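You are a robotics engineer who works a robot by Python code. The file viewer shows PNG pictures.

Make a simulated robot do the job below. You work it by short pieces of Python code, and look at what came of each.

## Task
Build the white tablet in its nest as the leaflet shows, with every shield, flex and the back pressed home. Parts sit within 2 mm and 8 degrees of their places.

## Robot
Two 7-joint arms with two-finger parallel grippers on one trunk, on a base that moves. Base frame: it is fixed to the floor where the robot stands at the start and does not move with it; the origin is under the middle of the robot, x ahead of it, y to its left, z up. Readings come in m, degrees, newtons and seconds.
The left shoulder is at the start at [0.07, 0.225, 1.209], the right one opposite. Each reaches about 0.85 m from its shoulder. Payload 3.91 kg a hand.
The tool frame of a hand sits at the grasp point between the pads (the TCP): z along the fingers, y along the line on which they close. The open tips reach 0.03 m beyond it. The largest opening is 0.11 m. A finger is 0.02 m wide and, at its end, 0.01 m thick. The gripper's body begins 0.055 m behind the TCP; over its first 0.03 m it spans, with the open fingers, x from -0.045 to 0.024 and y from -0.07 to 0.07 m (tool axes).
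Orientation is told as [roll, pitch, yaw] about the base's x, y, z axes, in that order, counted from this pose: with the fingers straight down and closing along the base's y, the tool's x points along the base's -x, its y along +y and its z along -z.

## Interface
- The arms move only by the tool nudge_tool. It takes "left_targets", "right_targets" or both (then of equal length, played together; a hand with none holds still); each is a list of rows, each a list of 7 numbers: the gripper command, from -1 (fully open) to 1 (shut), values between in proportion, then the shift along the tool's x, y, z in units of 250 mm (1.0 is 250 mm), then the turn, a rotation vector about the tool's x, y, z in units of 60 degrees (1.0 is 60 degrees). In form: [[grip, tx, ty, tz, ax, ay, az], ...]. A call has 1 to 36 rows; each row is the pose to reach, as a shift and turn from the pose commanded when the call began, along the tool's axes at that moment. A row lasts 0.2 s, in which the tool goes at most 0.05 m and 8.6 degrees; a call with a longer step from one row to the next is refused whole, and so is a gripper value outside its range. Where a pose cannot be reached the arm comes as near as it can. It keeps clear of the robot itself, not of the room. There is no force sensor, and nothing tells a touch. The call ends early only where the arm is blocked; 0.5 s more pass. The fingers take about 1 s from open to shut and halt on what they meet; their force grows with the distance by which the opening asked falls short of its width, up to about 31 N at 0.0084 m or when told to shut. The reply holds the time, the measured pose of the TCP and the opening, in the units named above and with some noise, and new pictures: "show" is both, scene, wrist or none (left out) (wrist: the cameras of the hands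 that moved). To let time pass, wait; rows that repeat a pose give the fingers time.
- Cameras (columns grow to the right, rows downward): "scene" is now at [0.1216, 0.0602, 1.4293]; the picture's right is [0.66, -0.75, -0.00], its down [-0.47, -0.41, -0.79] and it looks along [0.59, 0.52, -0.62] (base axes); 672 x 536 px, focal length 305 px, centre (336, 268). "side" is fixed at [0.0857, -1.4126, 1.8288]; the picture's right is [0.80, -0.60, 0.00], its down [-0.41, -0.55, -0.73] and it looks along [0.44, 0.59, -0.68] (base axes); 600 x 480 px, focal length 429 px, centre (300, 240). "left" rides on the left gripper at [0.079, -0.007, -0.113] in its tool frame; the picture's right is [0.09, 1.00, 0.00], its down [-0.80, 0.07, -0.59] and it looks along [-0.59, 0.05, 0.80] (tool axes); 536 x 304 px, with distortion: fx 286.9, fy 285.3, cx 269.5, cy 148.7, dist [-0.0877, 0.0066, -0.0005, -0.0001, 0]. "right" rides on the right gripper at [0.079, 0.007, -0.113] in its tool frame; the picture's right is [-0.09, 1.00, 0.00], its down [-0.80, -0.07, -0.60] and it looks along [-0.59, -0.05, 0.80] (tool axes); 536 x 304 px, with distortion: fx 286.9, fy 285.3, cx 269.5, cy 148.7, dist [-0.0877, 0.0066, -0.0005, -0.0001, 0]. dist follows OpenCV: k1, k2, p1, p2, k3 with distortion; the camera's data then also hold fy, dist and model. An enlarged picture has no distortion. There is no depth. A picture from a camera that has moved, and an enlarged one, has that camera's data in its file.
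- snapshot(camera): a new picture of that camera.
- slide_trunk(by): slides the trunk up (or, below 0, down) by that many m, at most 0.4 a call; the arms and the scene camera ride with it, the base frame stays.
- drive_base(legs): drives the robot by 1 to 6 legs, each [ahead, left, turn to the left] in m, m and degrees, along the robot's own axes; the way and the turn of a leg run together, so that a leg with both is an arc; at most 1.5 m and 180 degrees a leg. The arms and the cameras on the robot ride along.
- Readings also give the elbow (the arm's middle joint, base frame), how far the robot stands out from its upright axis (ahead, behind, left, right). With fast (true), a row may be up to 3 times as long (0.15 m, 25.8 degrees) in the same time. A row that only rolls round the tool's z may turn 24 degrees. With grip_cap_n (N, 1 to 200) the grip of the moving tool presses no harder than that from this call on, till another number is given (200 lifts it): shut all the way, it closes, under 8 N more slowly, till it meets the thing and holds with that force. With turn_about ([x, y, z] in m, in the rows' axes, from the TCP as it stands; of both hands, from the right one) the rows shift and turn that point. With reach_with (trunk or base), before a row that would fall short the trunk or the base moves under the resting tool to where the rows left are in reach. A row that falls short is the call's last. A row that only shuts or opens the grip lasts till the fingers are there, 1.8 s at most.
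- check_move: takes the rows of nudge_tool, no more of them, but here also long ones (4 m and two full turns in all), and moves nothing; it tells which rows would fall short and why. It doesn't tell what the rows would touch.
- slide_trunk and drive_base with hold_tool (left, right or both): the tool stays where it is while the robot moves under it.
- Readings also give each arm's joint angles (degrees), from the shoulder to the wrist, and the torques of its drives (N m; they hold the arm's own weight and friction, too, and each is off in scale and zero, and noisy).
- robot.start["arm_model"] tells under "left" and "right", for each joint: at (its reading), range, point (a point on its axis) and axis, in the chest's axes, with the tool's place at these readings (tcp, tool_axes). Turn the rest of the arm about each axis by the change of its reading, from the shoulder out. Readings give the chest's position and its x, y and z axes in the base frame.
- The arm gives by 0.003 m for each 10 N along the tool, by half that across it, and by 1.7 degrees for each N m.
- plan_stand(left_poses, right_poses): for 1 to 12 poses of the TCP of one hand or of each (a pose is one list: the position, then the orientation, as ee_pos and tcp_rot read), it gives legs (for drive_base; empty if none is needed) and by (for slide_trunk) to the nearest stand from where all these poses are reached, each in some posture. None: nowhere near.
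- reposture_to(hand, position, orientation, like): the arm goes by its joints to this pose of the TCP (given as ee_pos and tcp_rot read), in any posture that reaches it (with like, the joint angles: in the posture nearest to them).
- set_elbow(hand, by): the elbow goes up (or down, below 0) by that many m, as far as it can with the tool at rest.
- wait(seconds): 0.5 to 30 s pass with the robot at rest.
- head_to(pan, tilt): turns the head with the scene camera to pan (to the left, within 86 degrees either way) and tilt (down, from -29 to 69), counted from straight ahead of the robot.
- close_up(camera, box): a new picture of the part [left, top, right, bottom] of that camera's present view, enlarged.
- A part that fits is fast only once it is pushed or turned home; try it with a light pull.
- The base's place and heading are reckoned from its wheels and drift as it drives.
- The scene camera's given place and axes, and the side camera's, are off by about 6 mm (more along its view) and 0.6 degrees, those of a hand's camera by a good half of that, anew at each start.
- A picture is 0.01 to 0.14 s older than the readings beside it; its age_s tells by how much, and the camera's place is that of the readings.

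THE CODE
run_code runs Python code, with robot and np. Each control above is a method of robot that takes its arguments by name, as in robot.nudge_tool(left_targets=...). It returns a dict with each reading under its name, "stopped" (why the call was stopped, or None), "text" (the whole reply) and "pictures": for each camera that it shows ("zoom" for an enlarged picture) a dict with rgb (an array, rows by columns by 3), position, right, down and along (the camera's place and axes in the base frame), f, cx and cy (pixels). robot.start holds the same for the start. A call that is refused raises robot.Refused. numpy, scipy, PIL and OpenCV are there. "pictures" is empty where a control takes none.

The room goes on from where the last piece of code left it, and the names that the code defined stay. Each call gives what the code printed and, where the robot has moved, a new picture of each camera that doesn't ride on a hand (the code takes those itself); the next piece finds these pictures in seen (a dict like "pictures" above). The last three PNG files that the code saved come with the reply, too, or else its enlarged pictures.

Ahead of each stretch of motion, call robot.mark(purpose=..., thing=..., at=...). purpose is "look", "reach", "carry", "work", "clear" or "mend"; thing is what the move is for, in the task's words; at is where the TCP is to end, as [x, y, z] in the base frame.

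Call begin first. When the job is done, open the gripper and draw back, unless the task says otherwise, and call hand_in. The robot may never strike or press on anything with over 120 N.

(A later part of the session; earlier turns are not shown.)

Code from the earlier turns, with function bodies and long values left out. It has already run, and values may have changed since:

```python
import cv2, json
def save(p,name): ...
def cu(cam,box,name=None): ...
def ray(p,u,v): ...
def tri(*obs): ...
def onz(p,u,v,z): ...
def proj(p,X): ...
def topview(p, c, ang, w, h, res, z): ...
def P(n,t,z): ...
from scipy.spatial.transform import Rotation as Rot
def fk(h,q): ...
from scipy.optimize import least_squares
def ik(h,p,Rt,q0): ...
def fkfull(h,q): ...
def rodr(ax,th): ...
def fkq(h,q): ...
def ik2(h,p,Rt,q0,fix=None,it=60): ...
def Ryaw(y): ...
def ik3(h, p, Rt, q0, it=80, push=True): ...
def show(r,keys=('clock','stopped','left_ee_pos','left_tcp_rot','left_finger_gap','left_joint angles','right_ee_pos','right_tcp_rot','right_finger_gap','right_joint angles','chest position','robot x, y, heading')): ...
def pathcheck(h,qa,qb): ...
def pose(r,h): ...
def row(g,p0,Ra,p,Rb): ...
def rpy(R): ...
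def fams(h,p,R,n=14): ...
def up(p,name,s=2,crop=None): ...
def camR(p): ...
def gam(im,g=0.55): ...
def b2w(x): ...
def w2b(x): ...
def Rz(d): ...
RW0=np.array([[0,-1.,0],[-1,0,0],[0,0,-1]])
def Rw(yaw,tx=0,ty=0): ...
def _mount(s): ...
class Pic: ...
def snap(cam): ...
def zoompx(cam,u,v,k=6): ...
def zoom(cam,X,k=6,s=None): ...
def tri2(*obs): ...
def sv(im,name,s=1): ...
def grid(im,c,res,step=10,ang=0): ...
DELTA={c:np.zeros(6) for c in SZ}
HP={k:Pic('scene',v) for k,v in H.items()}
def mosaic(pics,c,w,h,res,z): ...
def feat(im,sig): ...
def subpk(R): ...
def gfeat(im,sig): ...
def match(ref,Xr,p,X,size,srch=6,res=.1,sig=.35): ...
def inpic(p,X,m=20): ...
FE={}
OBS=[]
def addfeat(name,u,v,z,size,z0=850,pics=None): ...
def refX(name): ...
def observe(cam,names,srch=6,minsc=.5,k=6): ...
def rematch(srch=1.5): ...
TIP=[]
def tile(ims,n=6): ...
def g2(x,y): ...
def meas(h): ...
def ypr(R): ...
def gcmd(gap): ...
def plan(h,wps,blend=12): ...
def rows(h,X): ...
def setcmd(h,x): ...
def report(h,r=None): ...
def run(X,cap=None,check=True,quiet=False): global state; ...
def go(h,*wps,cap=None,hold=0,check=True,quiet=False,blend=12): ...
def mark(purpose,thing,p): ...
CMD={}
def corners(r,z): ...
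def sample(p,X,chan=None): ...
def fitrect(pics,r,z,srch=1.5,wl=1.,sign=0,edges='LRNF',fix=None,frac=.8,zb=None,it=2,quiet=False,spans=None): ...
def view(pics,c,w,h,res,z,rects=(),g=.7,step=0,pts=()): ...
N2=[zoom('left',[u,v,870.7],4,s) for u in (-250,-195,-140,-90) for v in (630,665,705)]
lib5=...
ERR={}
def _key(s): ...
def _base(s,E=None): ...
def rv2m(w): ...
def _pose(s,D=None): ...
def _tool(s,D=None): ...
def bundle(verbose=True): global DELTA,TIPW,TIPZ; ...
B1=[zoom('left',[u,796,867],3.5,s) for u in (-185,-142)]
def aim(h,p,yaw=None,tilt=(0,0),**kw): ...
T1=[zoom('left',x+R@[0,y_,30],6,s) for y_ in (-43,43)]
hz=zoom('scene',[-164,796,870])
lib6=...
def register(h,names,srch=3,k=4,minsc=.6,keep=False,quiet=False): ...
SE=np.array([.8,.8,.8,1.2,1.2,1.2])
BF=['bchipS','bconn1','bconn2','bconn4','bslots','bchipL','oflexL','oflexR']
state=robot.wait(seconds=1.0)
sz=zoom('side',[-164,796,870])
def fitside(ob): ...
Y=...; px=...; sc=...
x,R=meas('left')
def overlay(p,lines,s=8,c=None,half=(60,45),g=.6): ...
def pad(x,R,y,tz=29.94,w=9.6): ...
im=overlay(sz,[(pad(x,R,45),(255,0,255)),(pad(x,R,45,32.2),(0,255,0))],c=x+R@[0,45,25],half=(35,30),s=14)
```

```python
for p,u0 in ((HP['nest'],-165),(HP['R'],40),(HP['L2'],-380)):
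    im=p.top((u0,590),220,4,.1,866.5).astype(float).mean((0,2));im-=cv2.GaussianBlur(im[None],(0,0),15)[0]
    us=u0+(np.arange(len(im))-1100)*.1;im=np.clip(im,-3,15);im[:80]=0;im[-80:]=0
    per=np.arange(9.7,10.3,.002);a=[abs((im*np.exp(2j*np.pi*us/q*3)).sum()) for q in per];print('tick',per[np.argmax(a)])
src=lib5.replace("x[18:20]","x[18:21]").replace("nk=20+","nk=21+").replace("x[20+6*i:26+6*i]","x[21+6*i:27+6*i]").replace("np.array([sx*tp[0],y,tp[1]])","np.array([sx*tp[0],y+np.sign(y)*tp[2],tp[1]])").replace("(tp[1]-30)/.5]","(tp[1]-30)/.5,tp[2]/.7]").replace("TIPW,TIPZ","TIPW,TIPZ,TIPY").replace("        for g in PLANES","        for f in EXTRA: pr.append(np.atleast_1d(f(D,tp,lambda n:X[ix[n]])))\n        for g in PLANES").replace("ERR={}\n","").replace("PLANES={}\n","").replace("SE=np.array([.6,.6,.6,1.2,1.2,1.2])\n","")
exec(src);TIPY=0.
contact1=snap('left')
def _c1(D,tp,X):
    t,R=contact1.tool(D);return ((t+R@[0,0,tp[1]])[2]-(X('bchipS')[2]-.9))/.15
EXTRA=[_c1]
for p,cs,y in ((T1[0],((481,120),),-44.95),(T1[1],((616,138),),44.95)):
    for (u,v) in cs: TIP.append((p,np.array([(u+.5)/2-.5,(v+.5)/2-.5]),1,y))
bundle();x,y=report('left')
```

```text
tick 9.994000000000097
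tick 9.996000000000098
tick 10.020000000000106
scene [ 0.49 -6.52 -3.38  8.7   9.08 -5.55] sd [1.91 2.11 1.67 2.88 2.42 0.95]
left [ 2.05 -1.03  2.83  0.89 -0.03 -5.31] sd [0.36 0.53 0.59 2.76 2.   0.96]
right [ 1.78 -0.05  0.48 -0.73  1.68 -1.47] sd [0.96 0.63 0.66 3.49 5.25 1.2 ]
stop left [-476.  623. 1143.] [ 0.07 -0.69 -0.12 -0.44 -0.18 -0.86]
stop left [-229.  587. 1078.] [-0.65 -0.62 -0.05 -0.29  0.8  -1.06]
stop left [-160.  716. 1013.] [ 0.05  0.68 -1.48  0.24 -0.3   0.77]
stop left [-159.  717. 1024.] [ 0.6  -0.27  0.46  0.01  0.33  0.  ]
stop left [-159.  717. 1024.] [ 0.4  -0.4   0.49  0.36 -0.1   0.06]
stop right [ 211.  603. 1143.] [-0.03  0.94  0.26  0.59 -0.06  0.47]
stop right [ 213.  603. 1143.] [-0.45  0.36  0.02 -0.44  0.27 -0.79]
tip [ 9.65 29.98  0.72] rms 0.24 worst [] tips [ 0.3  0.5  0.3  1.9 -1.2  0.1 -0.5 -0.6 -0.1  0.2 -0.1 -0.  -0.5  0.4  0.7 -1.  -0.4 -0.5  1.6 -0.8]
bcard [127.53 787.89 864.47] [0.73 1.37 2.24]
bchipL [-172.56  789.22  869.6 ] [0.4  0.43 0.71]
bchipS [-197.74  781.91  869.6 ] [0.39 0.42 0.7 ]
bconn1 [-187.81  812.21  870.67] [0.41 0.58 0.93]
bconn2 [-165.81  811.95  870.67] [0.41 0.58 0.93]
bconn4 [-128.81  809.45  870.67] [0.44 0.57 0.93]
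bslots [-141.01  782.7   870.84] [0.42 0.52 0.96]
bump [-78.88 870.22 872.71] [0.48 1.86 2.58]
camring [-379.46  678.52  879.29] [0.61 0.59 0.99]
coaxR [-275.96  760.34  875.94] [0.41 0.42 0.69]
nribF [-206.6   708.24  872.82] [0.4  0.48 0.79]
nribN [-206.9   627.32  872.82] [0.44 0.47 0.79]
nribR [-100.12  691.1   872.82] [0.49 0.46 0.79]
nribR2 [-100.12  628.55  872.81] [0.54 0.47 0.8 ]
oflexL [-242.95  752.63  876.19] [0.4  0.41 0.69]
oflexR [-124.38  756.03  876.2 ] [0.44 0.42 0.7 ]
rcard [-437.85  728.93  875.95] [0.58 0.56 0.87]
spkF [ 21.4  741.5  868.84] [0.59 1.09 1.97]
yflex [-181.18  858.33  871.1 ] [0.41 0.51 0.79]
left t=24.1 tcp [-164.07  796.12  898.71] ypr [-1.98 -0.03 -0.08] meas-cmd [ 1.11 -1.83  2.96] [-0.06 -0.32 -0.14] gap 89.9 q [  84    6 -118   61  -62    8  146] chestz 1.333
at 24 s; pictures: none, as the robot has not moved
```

```python
ZM=868.7
def grip(h,gap=0,cap=10,dz=0,n=1):
    c=CMD[h];x=np.r_[c['p']+[0,0,dz],c['yaw'],c['tilt'],c['gap']];y=x.copy();y[6]=gap
    return run({h:np.array(([x] if dz else [])+[y]*n)},cap,check=False)
grip('left',0,10,dz=2.6)
register('left',['oflexL','oflexR']);x,y=report('left');print(state['left_joint torques'])
s=snap('left');x,R=s.tool()
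T1=[zoom('left',x+R@[0,y_,30],6,s) for y_ in (-42,42)]
sv(np.vstack([gam(p.rgb) for p in T1]),'b.png',2)
```

```text
left t=25.2 tcp [-164.8   797.03  898.91] ypr [-1.86  0.05  0.13] meas-cmd [ 0.38 -0.93  0.56] [ 0.06 -0.24  0.07] gap 83.4 q [  84    7 -118   62  -62    8  146] chestz 1.334 
reg [-0.2  -0.93  0.11 -0.05  0.12 -0.27] sd [0.06 0.05 0.12] {'oflexL': 0.01, 'oflexR': 0.01}
left t=25.2 tcp [-165.    796.1   899.03] ypr [-1.88  0.04  0.13] meas-cmd [ 0.18 -1.85  0.67] [ 0.04 -0.25  0.07] gap 83.4 q [  84    7 -118   62  -62    8  146] chestz 1.334 
[18.34, 0.02, 4.29, -0.65, -0.2, -0.03, 0.04]
at 25 s; pictures: scene, side, b.png
```

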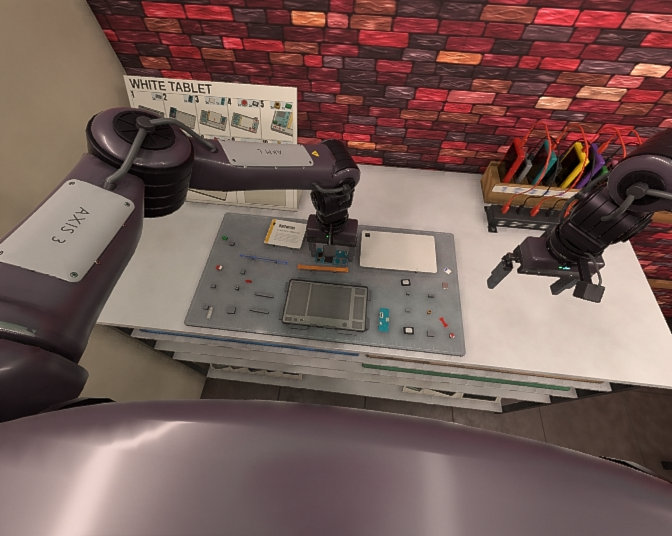

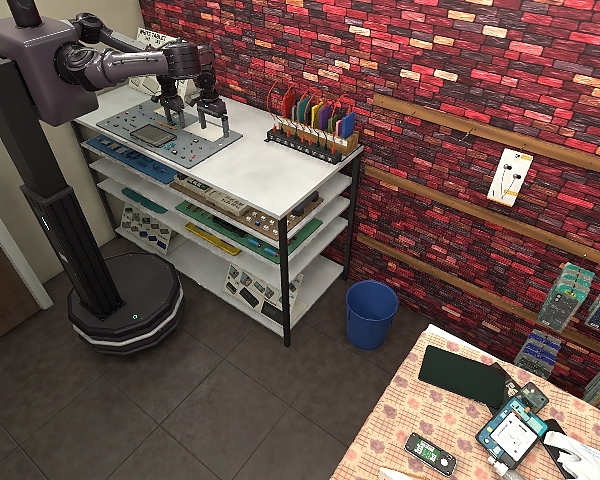

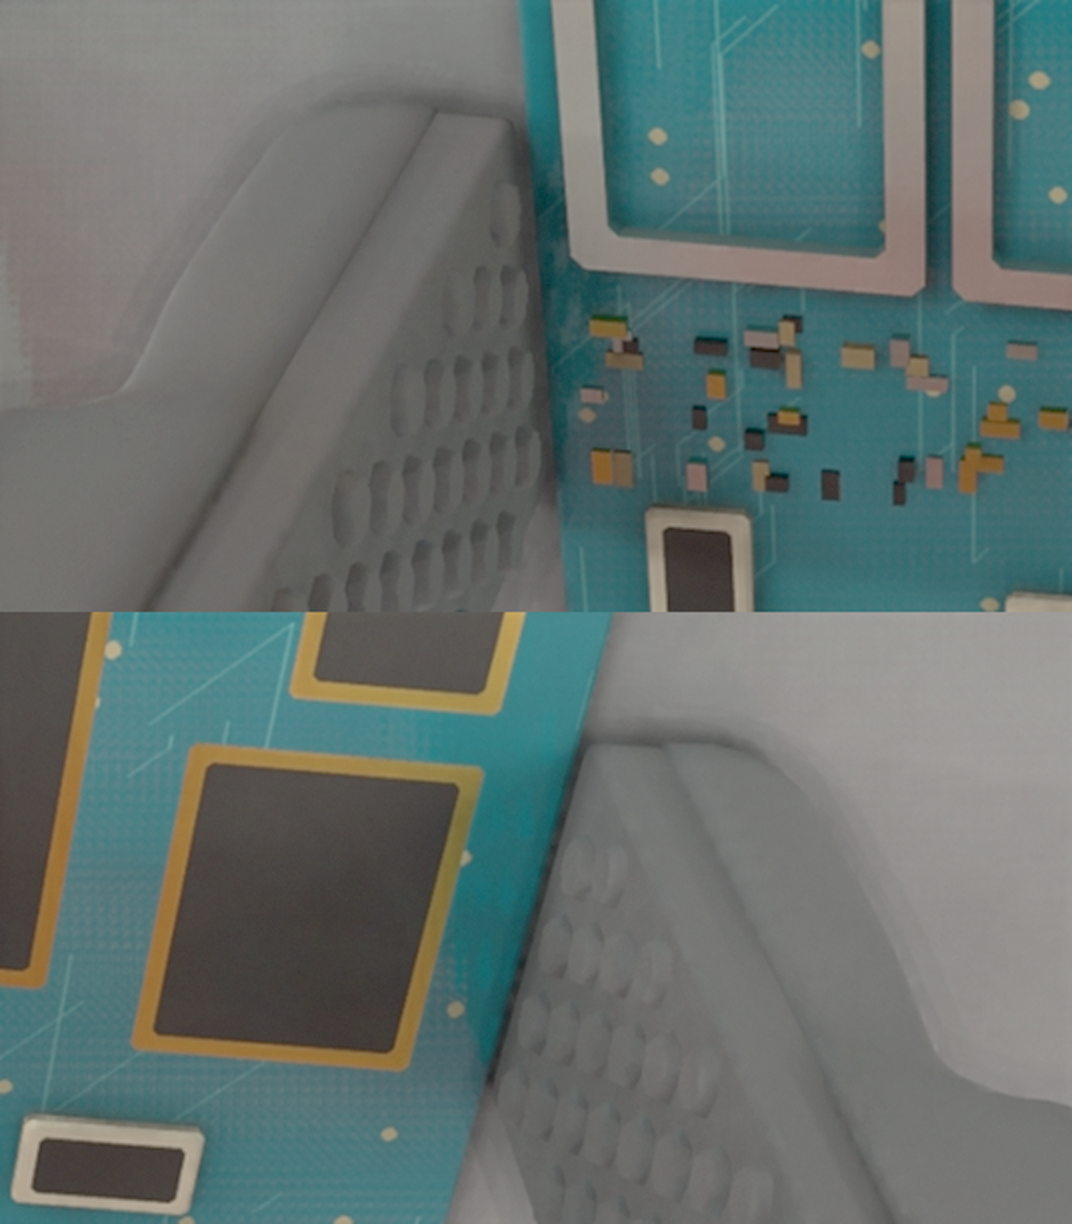

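```python
lib7=r'''
def topT(p,T,c,w,h,res):
    R,t=T;W=int(round(w/res));Hh=int(round(h/res));jj,ii=np.meshgrid(np.arange(W),np.arange(Hh))
    X=np.stack([c[0]+(jj-W/2)*res,c[1]-(ii-Hh/2)*res,np.full(jj.shape,c[2])],-1).reshape(-1,3)@R.T+t
    uv=p.proj(X).reshape(Hh,W,2).astype(np.float32);return cv2.remap(p.rgb,uv[...,0],uv[...,1],cv2.INTER_CUBIC)
def partmodel(names,c,ang):
    """features in a part frame whose origin is c and whose angle on the mat was ang"""
    T=(Rz(ang),np.array(c,float));return dict(T=T,F=[dict(n=n,ref=FE[n]['ref'],x=T[0].T@(refX(n)-T[1]),size=FE[n]['size']) for n in names])
def locate(cam,M,T,srch=2.5,k=4,sig=(3,3,1,20,20,50),res=.1,minsc=.6,quiet=False):
    s=snap(cam);ps=[zoom(cam,T[0]@f['x']+T[1],k,s) for f in M['F']];T0=T
    for it in range(2):
        ob=[]
        for f,p in zip(M['F'],ps):
            w,h=f['size'] if hasattr(f['size'],'__len__') else (f['size'],)*2
            A=gfeat(topT(f['ref'],M['T'],f['x'],w,h,res),.35/res);B=gfeat(topT(p,T,f['x'],w+2*srch,h+2*srch,res),.35/res)
            C=cv2.matchTemplate(B,A,cv2.TM_CCOEFF_NORMED);i,j,sc=subpk(C)
            y=f['x']+[(j-(C.shape[1]-1)/2)*res,-(i-(C.shape[0]-1)/2)*res,0]
            if sc>minsc: ob.append((f,p,p.proj(T[0]@y+T[1])[0]))
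        def mk(e): return rv2m(e[3:]/1000)@T0[0],T0[1]+e[:3]
        def rs(e):
            R,t=mk(e);return np.concatenate([(p.proj(R@f['x']+t)[0]-px)/p.f*np.linalg.norm(t-p.tg)/.06 for f,p,px in ob]+[e/np.array(sig)])
        so=least_squares(rs,np.zeros(6),loss='soft_l1');T=mk(so.x);srch=1.2
    if not quiet: print('part at',T[1].round(2),'zyx',Rot.from_matrix(T[0]).as_euler('ZYX',degrees=True).round(2),{f['n']:round(float(np.linalg.norm(e))*.06,2) for (f,_,_),e in zip(ob,so.fun[:-6].reshape(-1,2))})
    return T
def inhand(h,T):
    x,R=meas(h);return R.T@T[0],R.T@(T[1]-x)
def fromhand(h,I):
    x,R=meas(h);return R@I[0],R@I[1]+x
'''
exec(lib7)
for n,f in FE.items():
    if n not in {o['n'] for o in OBS}: f['X']=f['ref'].onz(*f['px'],f['X'][2]+2)
ZP=872.82
for n in ['nround','nsq','ngreen']: FE[n]['X']=FE[n]['ref'].onz(*FE[n]['px'],ZP)
pk_board=fitrect(N2,[-230,669.4,44.8,84.7,-.38],ZP,1,sign=-1)
pk_bat=fitrect(N2,[-155.9,669,96.9,80.7,-.38],ZP,1,sign=-1)
bd=fitrect(B1,[-164.3,795,84,44.1,-1.88],869.6,1.2,wl=0)
Mb=partmodel(['bchipS','bconn1','bconn2','bconn4','bslots','bchipL'],[bd[0],bd[1],869.6],bd[4])
Tb=locate('left',Mb,Mb['T']);Ib=inhand('left',Tb);print(Ib)
mark('carry','main board',[pk_board[0],pk_board[1],908.5])
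c=CMD['left']['p']
go('left',dict(p=c+[0,0,22],v=60),dict(p=[pk_board[0]+.5,pk_board[1]+1.8,926],yaw=-90.4),dict(p=[pk_board[0]+.5,pk_board[1]+1.8,913.5],v=50))
sv(gam(snap('left').rgb,.8),'a.png',2)
```

```text
rect [-230.86  668.77   44.71   84.6    -0.35] res {'F': (20, 0.01), 'L': (16, 0.02), 'N': (17, 0.01), 'R': (34, 0.01)}
rect [-156.59  668.33   97.24   80.58   -0.36] res {'F': (17, 0.03), 'L': (33, 0.0), 'N': (18, 0.02)}
rect [-164.43  794.68   83.81   44.03   -1.87] res {'F': (17, 0.0), 'L': (10, 0.0), 'N': (15, 0.0), 'R': (10, 0.0)}
part at [-165.02  793.98  869.48] zyx [-1.96 -0.12  0.01] {'bchipS': 0.01, 'bconn1': 0.01, 'bconn2': 0.01, 'bconn4': 0.01, 'bslots': 0.0, 'bchipL': 0.0}
(array([[ 0.0015, -1.    ,  0.0026],
       [-1.    , -0.0014,  0.0014],
       [-0.0014, -0.0026, -1.    ]]), array([ 2.0538, -0.025 , 29.5502]))
left t=28.9 tcp [-231.12  668.06  913.07] ypr [-90.47   0.43   0.28] meas-cmd [-0.76 -2.52 -0.43] [-0.07  0.13  0.22] gap 83.3 q [  93   27 -125  102  -57   -4   73] chestz 1.335
at 29 s; pictures: scene, side, a.png
```

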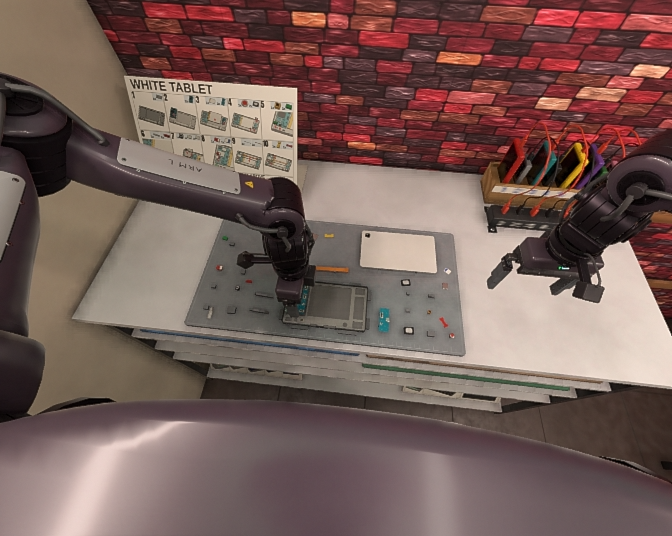

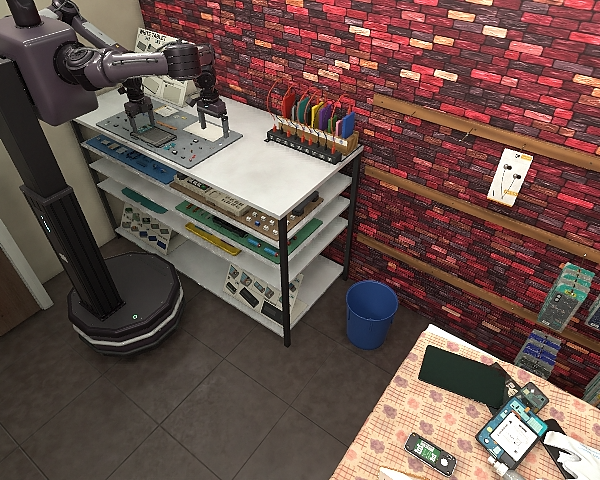

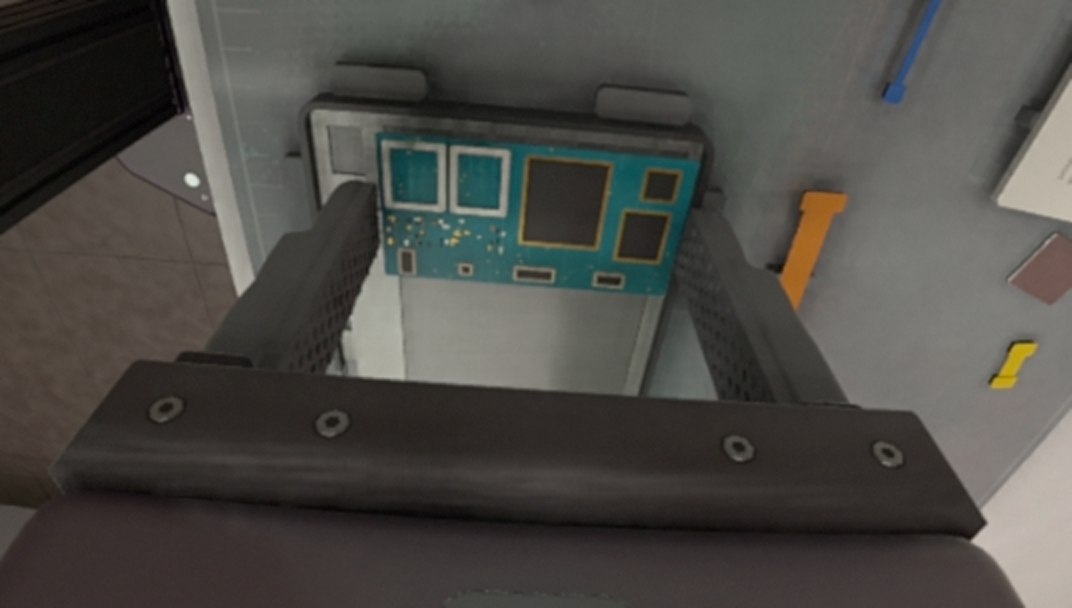

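```python
for n in ['bchipS','bconn1','bconn2','bconn4','bslots','bchipL']: FE[n]['gone']=True
addfeat('shL',-220.5,845,870,(34,36),z0=870);addfeat('battNR',-252,817,879,(16,16),z0=879)
addfeat('tick1',-247,586,ZM,(24,14),z0=ZM)
o1=observe('left',['ngreen','oflexL','coaxR','yflex','shL','tick1'],srch=4,k=4)
sv(tile(o1),'a.png')
bundle(False);rematch();bundle();report('left')
```

```text
left ngreen sc 0.52 d [-0.17 -1.28] 
left oflexL sc 0.89 d [-0.21 -1.6 ] 
left coaxR sc 0.79 d [-0.07 -1.67] 
left yflex sc 0.85 d [-0.76 -2.51] 
left shL sc 0.70 d [-0.74 -2.33] 
left tick1 sc 0.89 d [-0.5  -0.76] 
scene [ 0.97 -6.91 -4.01  7.88  8.39 -5.57] sd [1.63 1.79 1.62 2.39 2.07 0.94]
left [ 1.78 -0.86  2.68  1.86  1.52 -5.04] sd [0.25 0.47 0.58 2.27 1.4  0.9 ]
right [ 1.77  0.05  0.33 -0.2   1.73 -1.51] sd [0.96 0.62 0.66 3.39 5.25 1.19]
stop left [-476.  623. 1143.] [ 0.1  -0.94  0.06 -0.41 -0.32 -0.59]
stop left [-310.  663. 1027.] [-0.01  1.02  0.29  0.58 -0.25  0.16]
stop left [-229.  587. 1078.] [-0.64 -0.84  0.03 -0.41  0.51 -1.22]
stop left [-160.  716. 1013.] [ 0.01  0.55 -1.7   0.22 -0.3   0.71]
stop left [-159.  717. 1024.] [ 0.57 -0.37  0.24 -0.1   0.31 -0.04]
stop left [-159.  717. 1024.] [ 0.37 -0.51  0.27  0.23 -0.1  -0.02]
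stop right [ 211.  603. 1143.] [-0.    0.81  0.23  0.58 -0.07  0.48]
stop right [ 213.  603. 1143.] [-0.41  0.23 -0.02 -0.46  0.26 -0.78]
tip [ 9.66 29.99  0.78] rms 0.24 worst [] tips [ 0.3  0.5  0.2  2.  -1.2  0.1 -0.6 -0.5 -0.1  0.2 -0.1 -0.  -0.5  0.4  0.7 -0.9 -0.4 -0.5  1.7 -0.8]
bcard [127.57 787.53 864.61] [0.72 1.33 2.21]
bchipL [-172.6   789.07  869.39] [0.36 0.41 0.66]
bchipS [-197.8   781.76  869.39] [0.35 0.4  0.65]
bconn1 [-187.87  812.07  870.46] [0.37 0.56 0.9 ]
bconn2 [-165.85  811.81  870.46] [0.37 0.56 0.9 ]
bconn4 [-128.83  809.31  870.46] [0.41 0.55 0.89]
bslots [-141.02  782.52  870.69] [0.39 0.5  0.93]
bump [-78.89 869.93 872.72] [0.45 1.84 2.57]
camring [-379.55  678.09  879.56] [0.58 0.54 0.93]
coaxR [-276.06  760.09  875.9 ] [0.37 0.4  0.66]
ngreen [-244.8   615.43  872.8 ] [0.4  0.45 0.71]
nribF [-206.64  707.95  872.8 ] [0.36 0.42 0.71]
nribN [-206.88  626.99  872.8 ] [0.39 0.43 0.71]
nribR [-100.09  690.83  872.79] [0.46 0.41 0.71]
nribR2 [-100.04  628.26  872.79] [0.49 0.43 0.71]
oflexL [-243.03  752.42  876.11] [0.36 0.39 0.66]
oflexR [-124.38  755.85  876.11] [0.4  0.39 0.67]
rcard [-437.98  728.47  876.24] [0.55 0.52 0.81]
shL [-220.67  845.13  869.43] [0.38 0.51 0.71]
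spkF [ 21.47 741.16 868.99] [0.57 1.07 1.95]
tick1 [-247.16  585.82  868.11] [0.41 0.48 0.74]
yflex [-181.27  858.29  870.75] [0.37 0.48 0.71]
left t=28.9 tcp [-231.13  669.07  913.36] ypr [-90.46   0.39   0.26] meas-cmd [-0.77 -1.5  -0.14] [-0.06  0.1   0.2 ] gap 83.3 q [  93   27 -125  102  -57   -4   73] chestz 1.335
at 29 s; pictures: a.png
```

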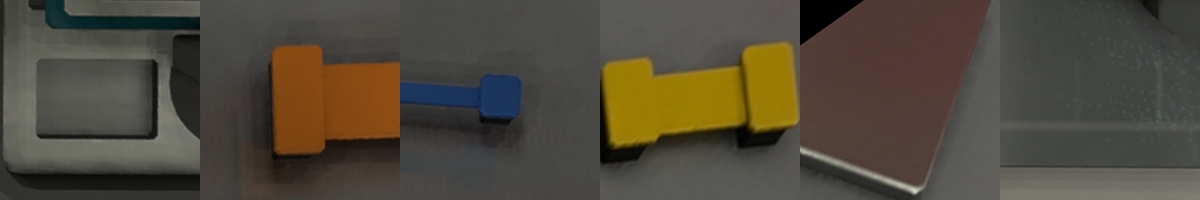

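```python
ZM=868.4;ZP=872.8
pk_board=fitrect(N2,pk_board,ZP,.8,sign=-1)
def profile(p,X0,d,half=6,along=8):
    d=np.array(d,float);t=np.cross([0,0,1],d);s=np.arange(-half,half,.05)
    v,ok=sample(p,np.array(X0,float)+s[None,:,None]*d+np.linspace(-along,along,21)[:,None,None]*t);L=v[...,0].mean(0);g=np.gradient(L)*20
    from scipy.signal import find_peaks
    pk,_=find_peaks(np.abs(g),height=1.5,distance=4);return [(round(float(np.array(X0)@d+s[i]),2),round(float(g[i]),1)) for i in pk]
p=N2[2];print(p.pose()[1],profile(p,[-230,715,ZP],[0,1,0],8))
bd=fitrect(B1,bd,869.39,.8,wl=0)
Mb=partmodel(['bchipS','bconn1','bconn2','bconn4','bslots','bchipL'],[bd[0],bd[1],869.39],bd[4])
Tb=locate('left',Mb,fromhand('left',Ib));Ib=inhand('left',Tb);print(Ib[1],Rot.from_matrix(RW0@Ib[0]).as_euler('ZYX',degrees=True))
```

```text
rect [-230.89  668.47   44.76   84.65   -0.33] res {'F': (20, 0.02), 'L': (16, 0.02), 'N': (17, 0.01), 'R': (34, 0.02)}
[-231.424   586.8593 1075.2971] [(709.9, -17.2), (710.8, 24.3), (711.6, -3.0), (714.3, -18.6), (717.65, 15.2), (719.75, 8.2)]
rect [-164.48  794.53   83.89   44.04   -1.86] res {'F': (17, 0.02), 'L': (10, 0.01), 'N': (15, 0.02), 'R': (10, 0.02)}
part at [-233.32  668.85  883.81] zyx [-90.53  -0.45   0.1 ] {'bchipS': 0.02, 'bconn1': 0.02, 'bconn2': 0.01, 'bconn4': 0.02, 'bslots': 0.02, 'bchipL': 0.02}
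[ 2.0503 -0.0381 29.5668] [-0.0741 -0.0572  0.3581]
at 29 s; pictures: 315_zoom.png, 316_zoom.png, 317_zoom.png
```

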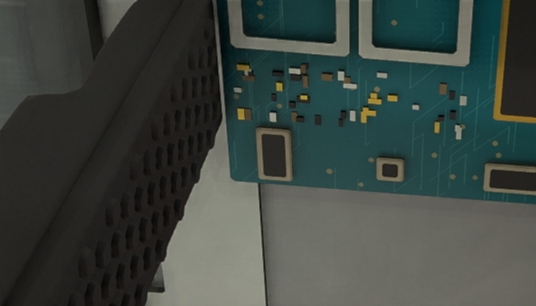

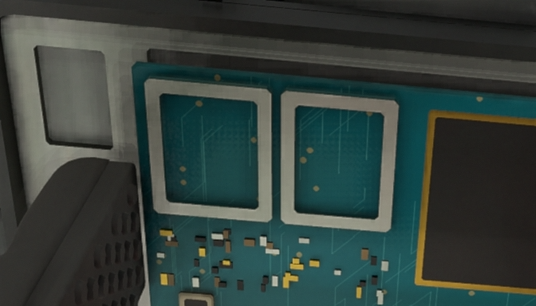

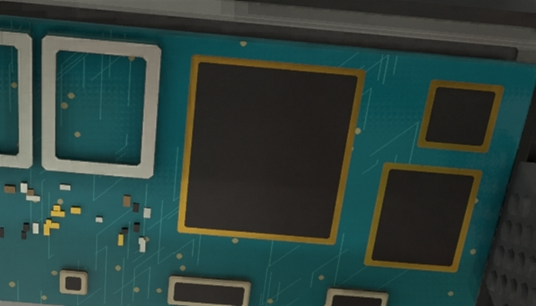

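```python
ZR=878.0;ZF=871.3
def tool_for(h,Tp,I):
    R=Tp[0]@I[0].T;x=Tp[1]-R@I[1];y=ypr(R);c=CMD[h]['yaw'];y[0]=c+(y[0]-c+180)%360-180;return x,y
def aimT(h,Tp,I,**kw):
    x,y=tool_for(h,Tp,I);return aim(h,x,y[0],y[1:],**kw)
Rx=lambda d:Rot.from_euler('x',d,degrees=True).as_matrix()
Ry=lambda d:Rot.from_euler('y',d,degrees=True).as_matrix()
Tt=(Rx(2.4)@Rz(pk_board[4]-90),np.array([pk_board[0],pk_board[1],877.3]))
print(tool_for('left',Tt,Ib));w=aimT('left',Tt,Ib,v=15);print(w)
go('left',w,hold=1)
LF=['ngreen','oflexL','coaxR','yflex','shL','tick1']
register('left',LF,minsc=.45);report('left')
Tb=locate('left',Mb,fromhand('left',Ib));print('err',Tb[1]-Tt[1])
s=snap('left');x,R=s.tool();print('far tip',x+R@[0,47,30],'near',x+R@[0,-52,30])
sv(gam(zoom('left',Tb[1],2.2,s).rgb,.7),'a.png',2.5)
```

```text
(array([-228.654 ,  667.2292,  906.8275]), array([-90.2384,  -2.4577,   0.3683]))
{'p': array([-227.8829,  668.7262,  906.9645]), 'v': 15, 'yaw': np.float64(-90.17887795638657), 'tilt': array([-2.5582,  0.167 ])}
left t=29.9 tcp [-227.64  667.82  908.06] ypr [-90.32  -2.24   0.36] meas-cmd [ 0.24 -0.9   1.1 ] [-0.14  0.32  0.19] gap 83.3 q [  92   26 -126  104  -56   -8   74] chestz 1.335 
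reg [-0.58 -0.66 -0.23  0.49  0.13 -0.32] sd [0.05 0.05 0.06] {'ngreen': 0.01, 'oflexL': 0.02, 'coaxR': 0.06, 'yflex': 0.05, 'shL': 0.14, 'tick1': 0.02}
left t=29.9 tcp [-228.22  667.16  907.83] ypr [-90.34  -2.27   0.37] meas-cmd [-0.34 -1.56  0.87] [-0.16  0.29  0.2 ] gap 83.3 q [  92   26 -126  104  -56   -8   74] chestz 1.335 
part at [-230.46  668.31  878.32] zyx [-90.42   2.18   0.01] {'bchipS': 0.02, 'bconn1': 0.03, 'bconn2': 0.01, 'bconn4': 0.04, 'bslots': 0.03, 'bchipL': 0.02}
err [ 0.4267 -0.1594  1.0175]
far tip [-228.1179  715.3131  879.7159] near [-228.7306  616.3925  875.7986]
at 30 s; pictures: scene, side, a.png
```

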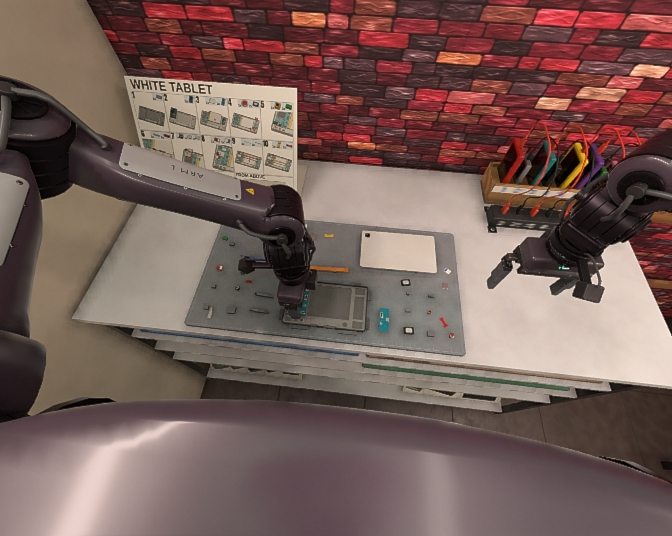

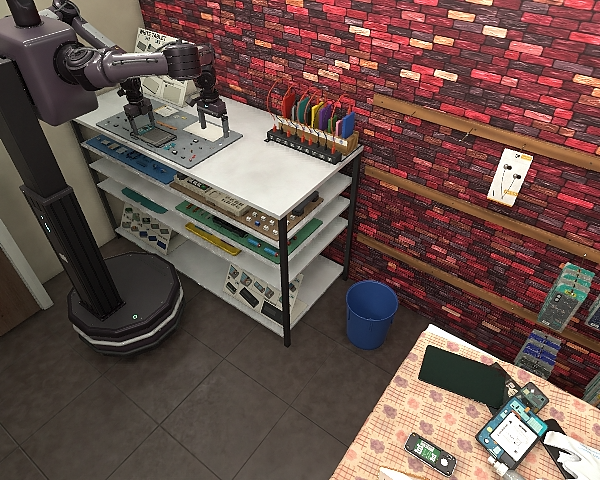

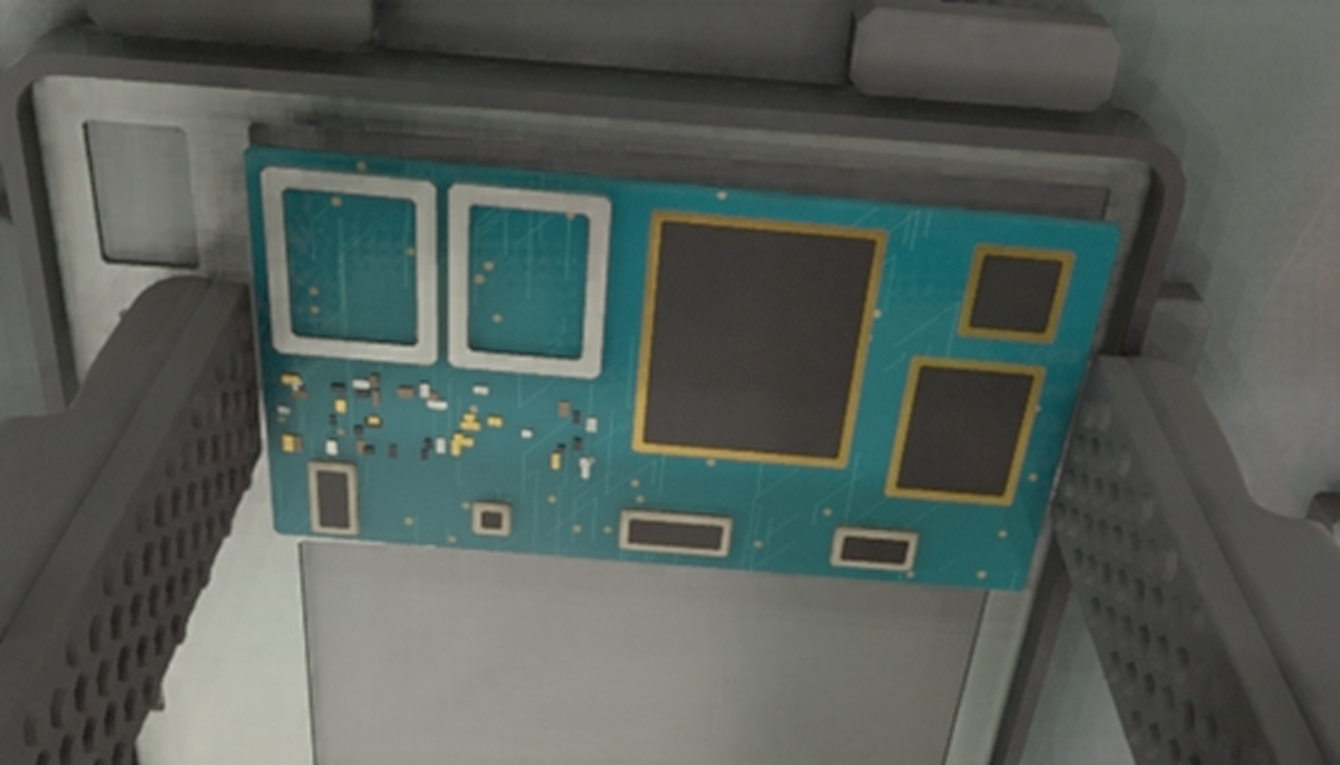

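```python
def nudge(h,d,dyaw=0,v=10,hold=1,**kw):
    c=CMD[h];return go(h,dict(p=c['p']+np.array(d,float),yaw=c['yaw']+dyaw,v=v),hold=hold,check=False,**kw)
nudge('left',[-.43,.16,-1.1],.08,quiet=True)
register('left',LF,minsc=.45);report('left')
Tb=locate('left',Mb,fromhand('left',Ib));print('err',Tb[1]-Tt[1])
s=snap('left');x,R=s.tool();print('far tip',x+R@[0,47,30])
for v in (640,695):
    p=zoom('left',[-253,v,ZP],5,s);print(profile(p,[-253.2,v,ZP],[1,0,0],4,6),'model',pk_board[0]-pk_board[2]/2+(v-pk_board[1])*np.radians(.33))
```

```text
reg [-0.47  0.06  0.19 -0.69  1.25 -0.19] sd [0.06 0.05 0.07] {'ngreen': 0.01, 'oflexL': 0.01, 'coaxR': 0.08, 'yflex': 0.04, 'shL': 0.09, 'tick1': 0.01}
left t=30.4 tcp [-229.26  668.1   906.15] ypr [-90.34  -2.24   0.29] meas-cmd [-0.94 -0.79  0.28] [-0.24  0.32  0.12] gap 83.3 q [  92   26 -126  104  -55   -8   74] chestz 1.335 
part at [-231.46  669.23  876.64] zyx [-90.41   2.12   0.06] {'bchipS': 0.02, 'bconn1': 0.02, 'bconn2': 0.01, 'bconn4': 0.04, 'bslots': 0.04, 'bchipL': 0.02}
err [-0.5715  0.7622 -0.6613]
far tip [-229.1182  716.233   878.0035]
[(-256.3, 37.7), (-255.65, -15.8), (-255.0, 10.8), (-254.75, 4.0), (-254.45, -6.6), (-254.05, -14.4), (-253.4, -15.1), (-252.5, 13.0), (-252.05, -2.3), (-251.6, -5.8), (-250.95, 13.9), (-250.55, 79.1), (-250.05, 4.6), (-249.5, 1.9)] model -253.43281030535817
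[(-256.0, 26.9), (-254.55, 14.5), (-253.95, 7.9), (-253.65, -11.5), (-253.1, -50.3), (-251.95, -9.9), (-251.35, 30.4), (-250.9, 11.2)] model -253.1160330461212
at 30 s; pictures: scene, side, 358_zoom.png, 360_zoom.png, 361_zoom.png
```

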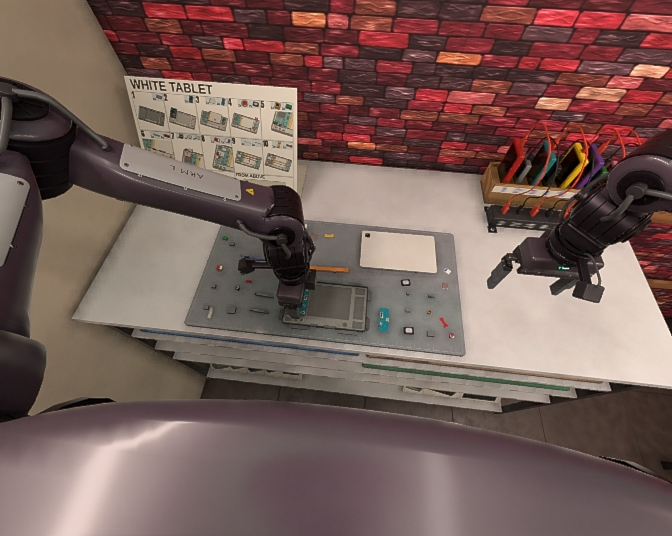

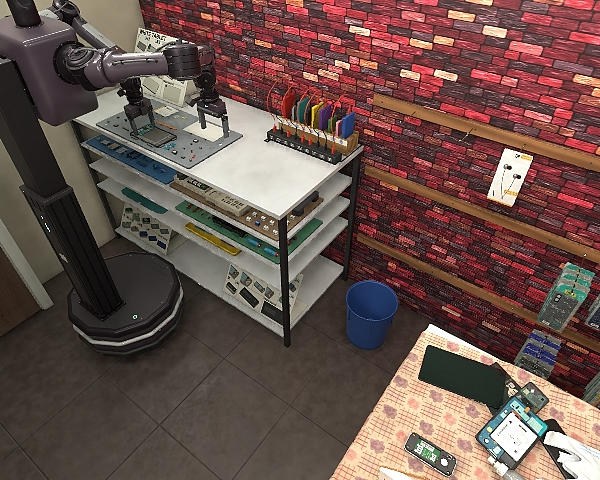

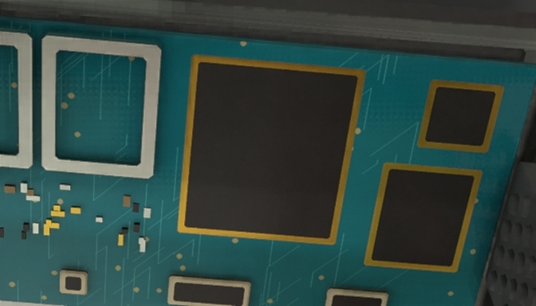

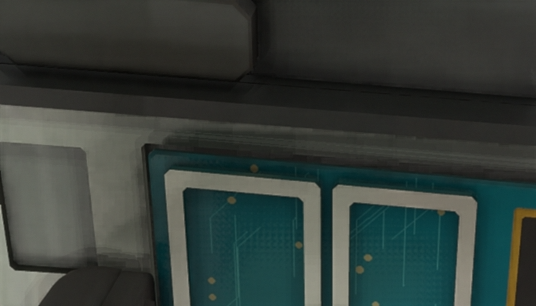

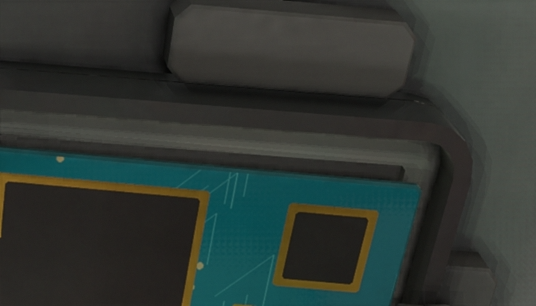

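```python
state=robot.wait(seconds=1.0)
register('left',LF,minsc=.45);report('left');print(state['left_joint torques'],state['left_joint angles'])
Tb=locate('left',Mb,fromhand('left',Ib));print('err',Tb[1]-Tt[1]);sv(snap('left'),'a.png')
```

```text
reg [-0.57  0.1   0.16 -0.57  1.18 -0.23] sd [0.06 0.05 0.07] {'ngreen': 0.02, 'oflexL': 0.01, 'coaxR': 0.1, 'yflex': 0.02, 'shL': 0.07, 'tick1': 0.03}
left t=31.4 tcp [-229.4   668.05  906.22] ypr [-90.33  -2.25   0.29] meas-cmd [-1.08 -0.83  0.36] [-0.24  0.31  0.12] gap 83.3 q [  92   26 -126  104  -55   -8   74] chestz 1.335 
[14.69, 0.42, 4.61, 0.75, -0.23, -0.08, 0.04] [92.2, 26.5, -125.6, 103.5, -55.4, -8.2, 74.1]
part at [-231.6   669.19  876.72] zyx [-90.42   2.13   0.05] {'bchipS': 0.03, 'bconn1': 0.02, 'bconn2': 0.01, 'bconn4': 0.05, 'bslots': 0.04, 'bchipL': 0.02}
err [-0.7094  0.7248 -0.5835]
at 31 s; pictures: scene, side, a.png
```

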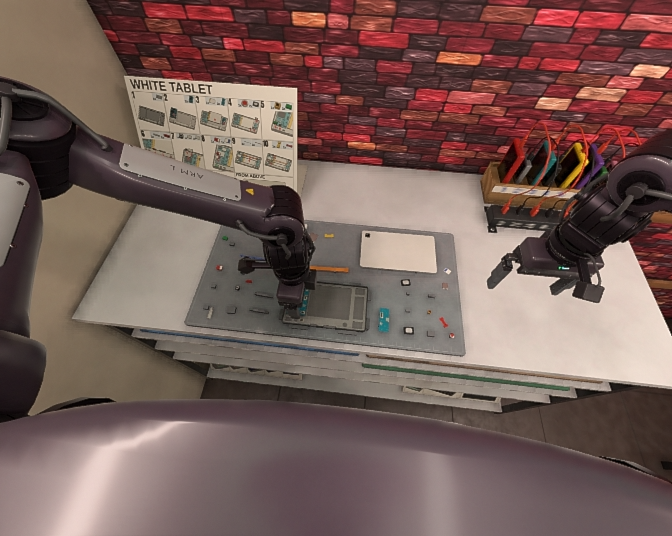

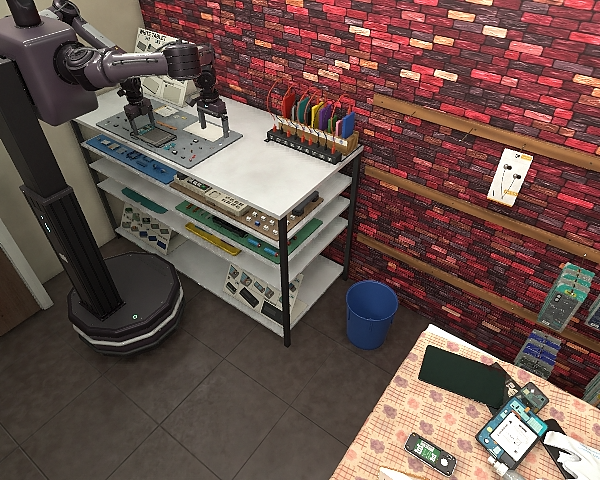

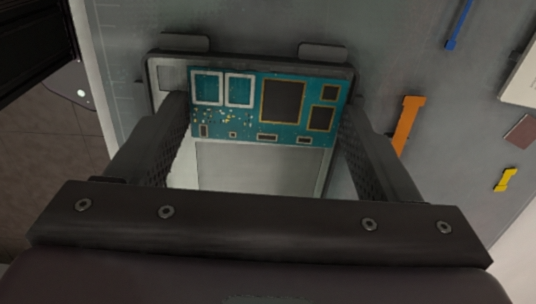

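```python
x0=meas('left')[0]
nudge('left',[.7,-.72,.35],.08,hold=3,quiet=True)
register('left',LF,minsc=.45);report('left');print('moved',meas('left')[0]-x0,state['left_joint torques'],state['left_joint angles'])
Tb=locate('left',Mb,fromhand('left',Ib));print('err',Tb[1]-Tt[1]);sv(snap('left'),'a.png')
```

```text
reg [-0.89  1.5   0.51  0.12  0.41 -0.73] sd [0.05 0.05 0.06] {'ngreen': 0.01, 'oflexL': 0.01, 'coaxR': 0.09, 'yflex': 0.04, 'shL': 0.04, 'tick1': 0.04}
left t=32.3 tcp [-228.29  667.09  906.63] ypr [-90.36  -2.23   0.27] meas-cmd [-0.68 -1.08  0.41] [-0.34  0.33  0.1 ] gap 83.3 q [  92   26 -126  104  -56   -8   74] chestz 1.335 
moved [ 1.1026 -0.968   0.4036] [14.36, 0.3, 4.58, 0.72, -0.24, -0.07, 0.07] [92.2, 26.4, -125.5, 103.6, -55.5, -8.2, 74.4]
part at [-230.5   668.21  877.11] zyx [-90.43   2.21   0.03] {'bchipS': 0.02, 'bconn1': 0.02, 'bconn2': 0.0, 'bconn4': 0.02, 'bslots': 0.01, 'bchipL': 0.02}
err [ 0.394  -0.2584 -0.1868]
at 32 s; pictures: scene, side, a.png
```

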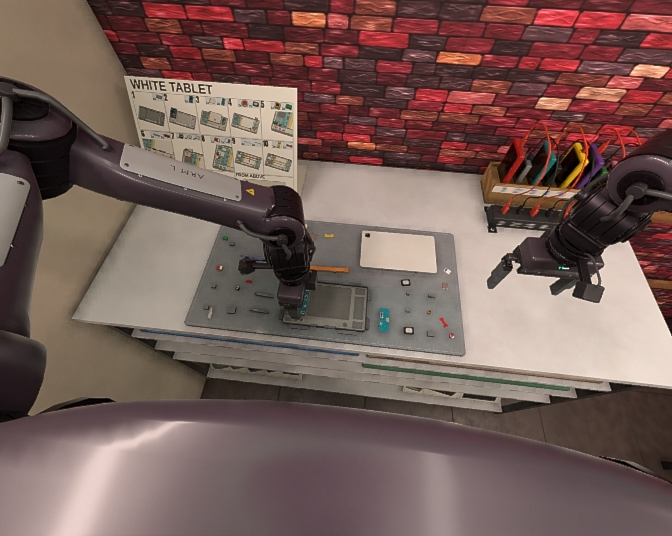

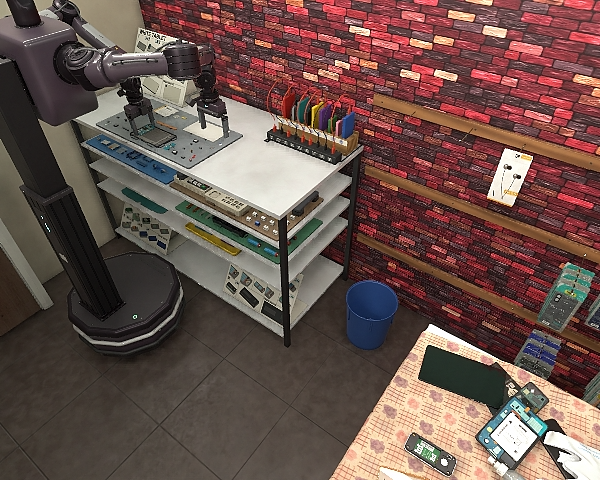

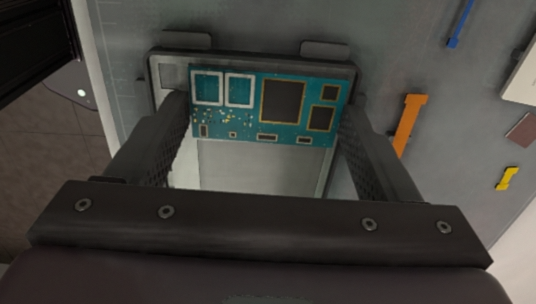

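```python
x0=meas('left')[0]
nudge('left',[-.2,.1,0],0,hold=1,quiet=True)
register('left',LF,minsc=.45);report('left');print('moved',meas('left')[0]-x0,state['left_joint torques'],state['left_joint angles'])
Tb=locate('left',Mb,fromhand('left',Ib));print('err',Tb[1]-Tt[1]);sv(snap('left'),'a.png')
```

```text
reg [-0.88  1.49  0.51  0.1   0.51 -0.62] sd [0.05 0.05 0.06] {'ngreen': 0.02, 'oflexL': 0.01, 'coaxR': 0.1, 'yflex': 0.02, 'shL': 0.04, 'tick1': 0.03}
left t=32.8 tcp [-228.28  667.1   906.62] ypr [-90.35  -2.24   0.28] meas-cmd [-0.47 -1.17  0.41] [-0.33  0.32  0.11] gap 83.3 q [  92   26 -126  104  -56   -8   74] chestz 1.335 
moved [ 0.0132  0.0121 -0.0039] [14.49, 0.66, 4.65, 0.89, -0.2, -0.09, 0.02] [92.2, 26.4, -125.5, 103.6, -55.5, -8.2, 74.4]
part at [-230.49  668.22  877.11] zyx [-90.43   2.21   0.03] {'bchipS': 0.02, 'bconn1': 0.03, 'bconn2': 0.0, 'bconn4': 0.02, 'bslots': 0.01, 'bchipL': 0.02}
err [ 0.4036 -0.2444 -0.1897]
at 33 s; pictures: scene, side, a.png
```

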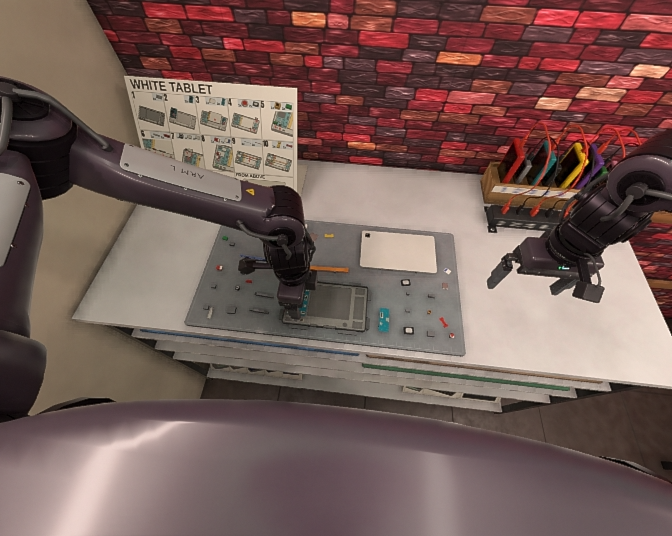

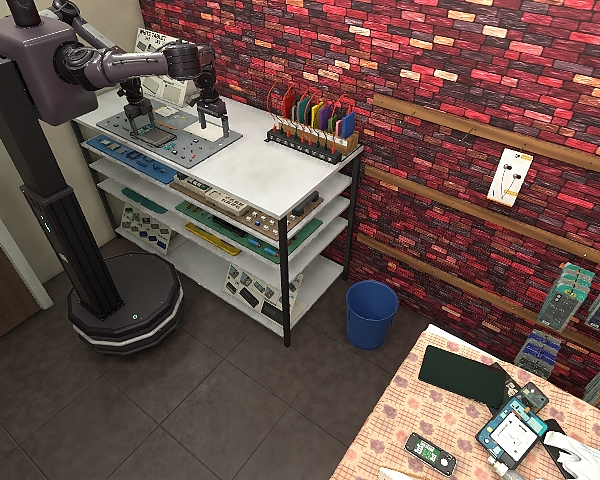

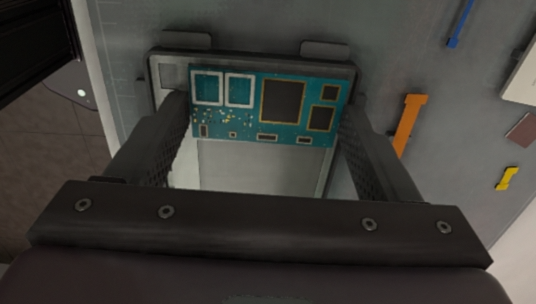

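```python
x0=meas('left')[0]
nudge('left',[-.22,.12,0],0,hold=1,quiet=True)
register('left',LF,minsc=.45);report('left');print('moved',meas('left')[0]-x0,state['left_joint torques'],state['left_joint angles'])
Tb=locate('left',Mb,fromhand('left',Ib));print('err',Tb[1]-Tt[1]);sv(snap('left'),'a.png')
```

```text
reg [-0.91  1.51  0.53  0.03  0.38 -0.71] sd [0.05 0.05 0.06] {'ngreen': 0.02, 'oflexL': 0.01, 'coaxR': 0.08, 'yflex': 0.04, 'shL': 0.04, 'tick1': 0.03}
left t=33.3 tcp [-228.31  667.11  906.65] ypr [-90.35  -2.23   0.27] meas-cmd [-0.28 -1.27  0.43] [-0.33  0.33  0.1 ] gap 83.3 q [  92   26 -126  104  -56   -8   74] chestz 1.335 
moved [-0.0309  0.0152  0.0237] [14.58, 0.63, 4.5, 0.63, -0.22, -0.08, 0.06] [92.2, 26.4, -125.5, 103.6, -55.5, -8.2, 74.4]
part at [-230.51  668.24  877.13] zyx [-90.43   2.21   0.04] {'bchipS': 0.02, 'bconn1': 0.02, 'bconn2': 0.0, 'bconn4': 0.02, 'bslots': 0.01, 'bchipL': 0.02}
err [ 0.3777 -0.2306 -0.1701]
at 33 s; pictures: scene, side, a.png
```

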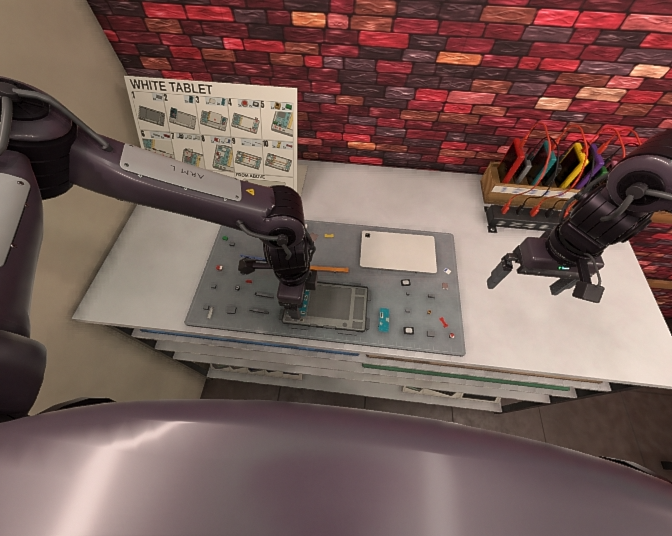

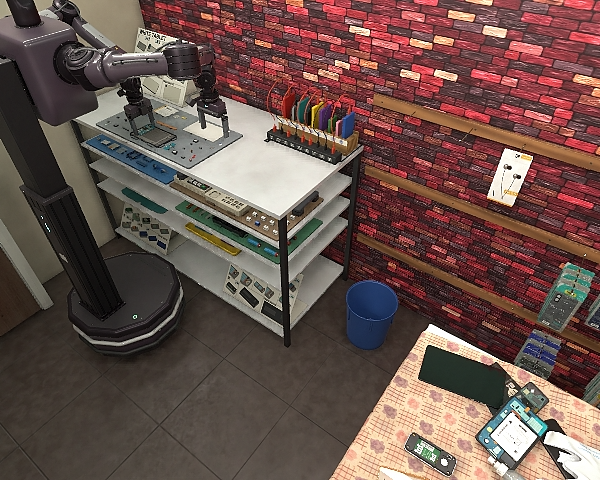

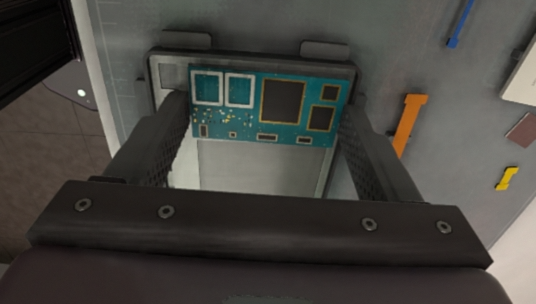

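```python
x0=meas('left')[0]
nudge('left',[-.22,.12,0],0,hold=1,quiet=True)
register('left',LF,minsc=.45);report('left');print('moved',meas('left')[0]-x0,state['left_joint torques'],state['left_joint angles'])
Tb=locate('left',Mb,fromhand('left',Ib));print('err',Tb[1]-Tt[1]);sv(snap('left'),'a.png')
```

```text
reg [-0.91  1.51  0.54  0.05  0.39 -0.78] sd [0.05 0.05 0.06] {'ngreen': 0.02, 'oflexL': 0.01, 'coaxR': 0.08, 'yflex': 0.04, 'shL': 0.04, 'tick1': 0.03}
left t=33.8 tcp [-228.32  667.11  906.65] ypr [-90.35  -2.23   0.27] meas-cmd [-0.06 -1.39  0.43] [-0.33  0.33  0.11] gap 83.3 q [  92   26 -126  104  -56   -8   74] chestz 1.335 
moved [-0.004   0.0023  0.0004] [14.42, 0.2, 4.71, 0.9, -0.17, -0.04, 0.03] [92.2, 26.4, -125.5, 103.6, -55.5, -8.2, 74.4]
part at [-230.52  668.24  877.14] zyx [-90.43   2.21   0.04] {'bchipS': 0.02, 'bconn1': 0.02, 'bconn2': 0.0, 'bconn4': 0.02, 'bslots': 0.01, 'bchipL': 0.02}
err [ 0.3708 -0.2286 -0.1644]
at 34 s; pictures: scene, side, a.png
```

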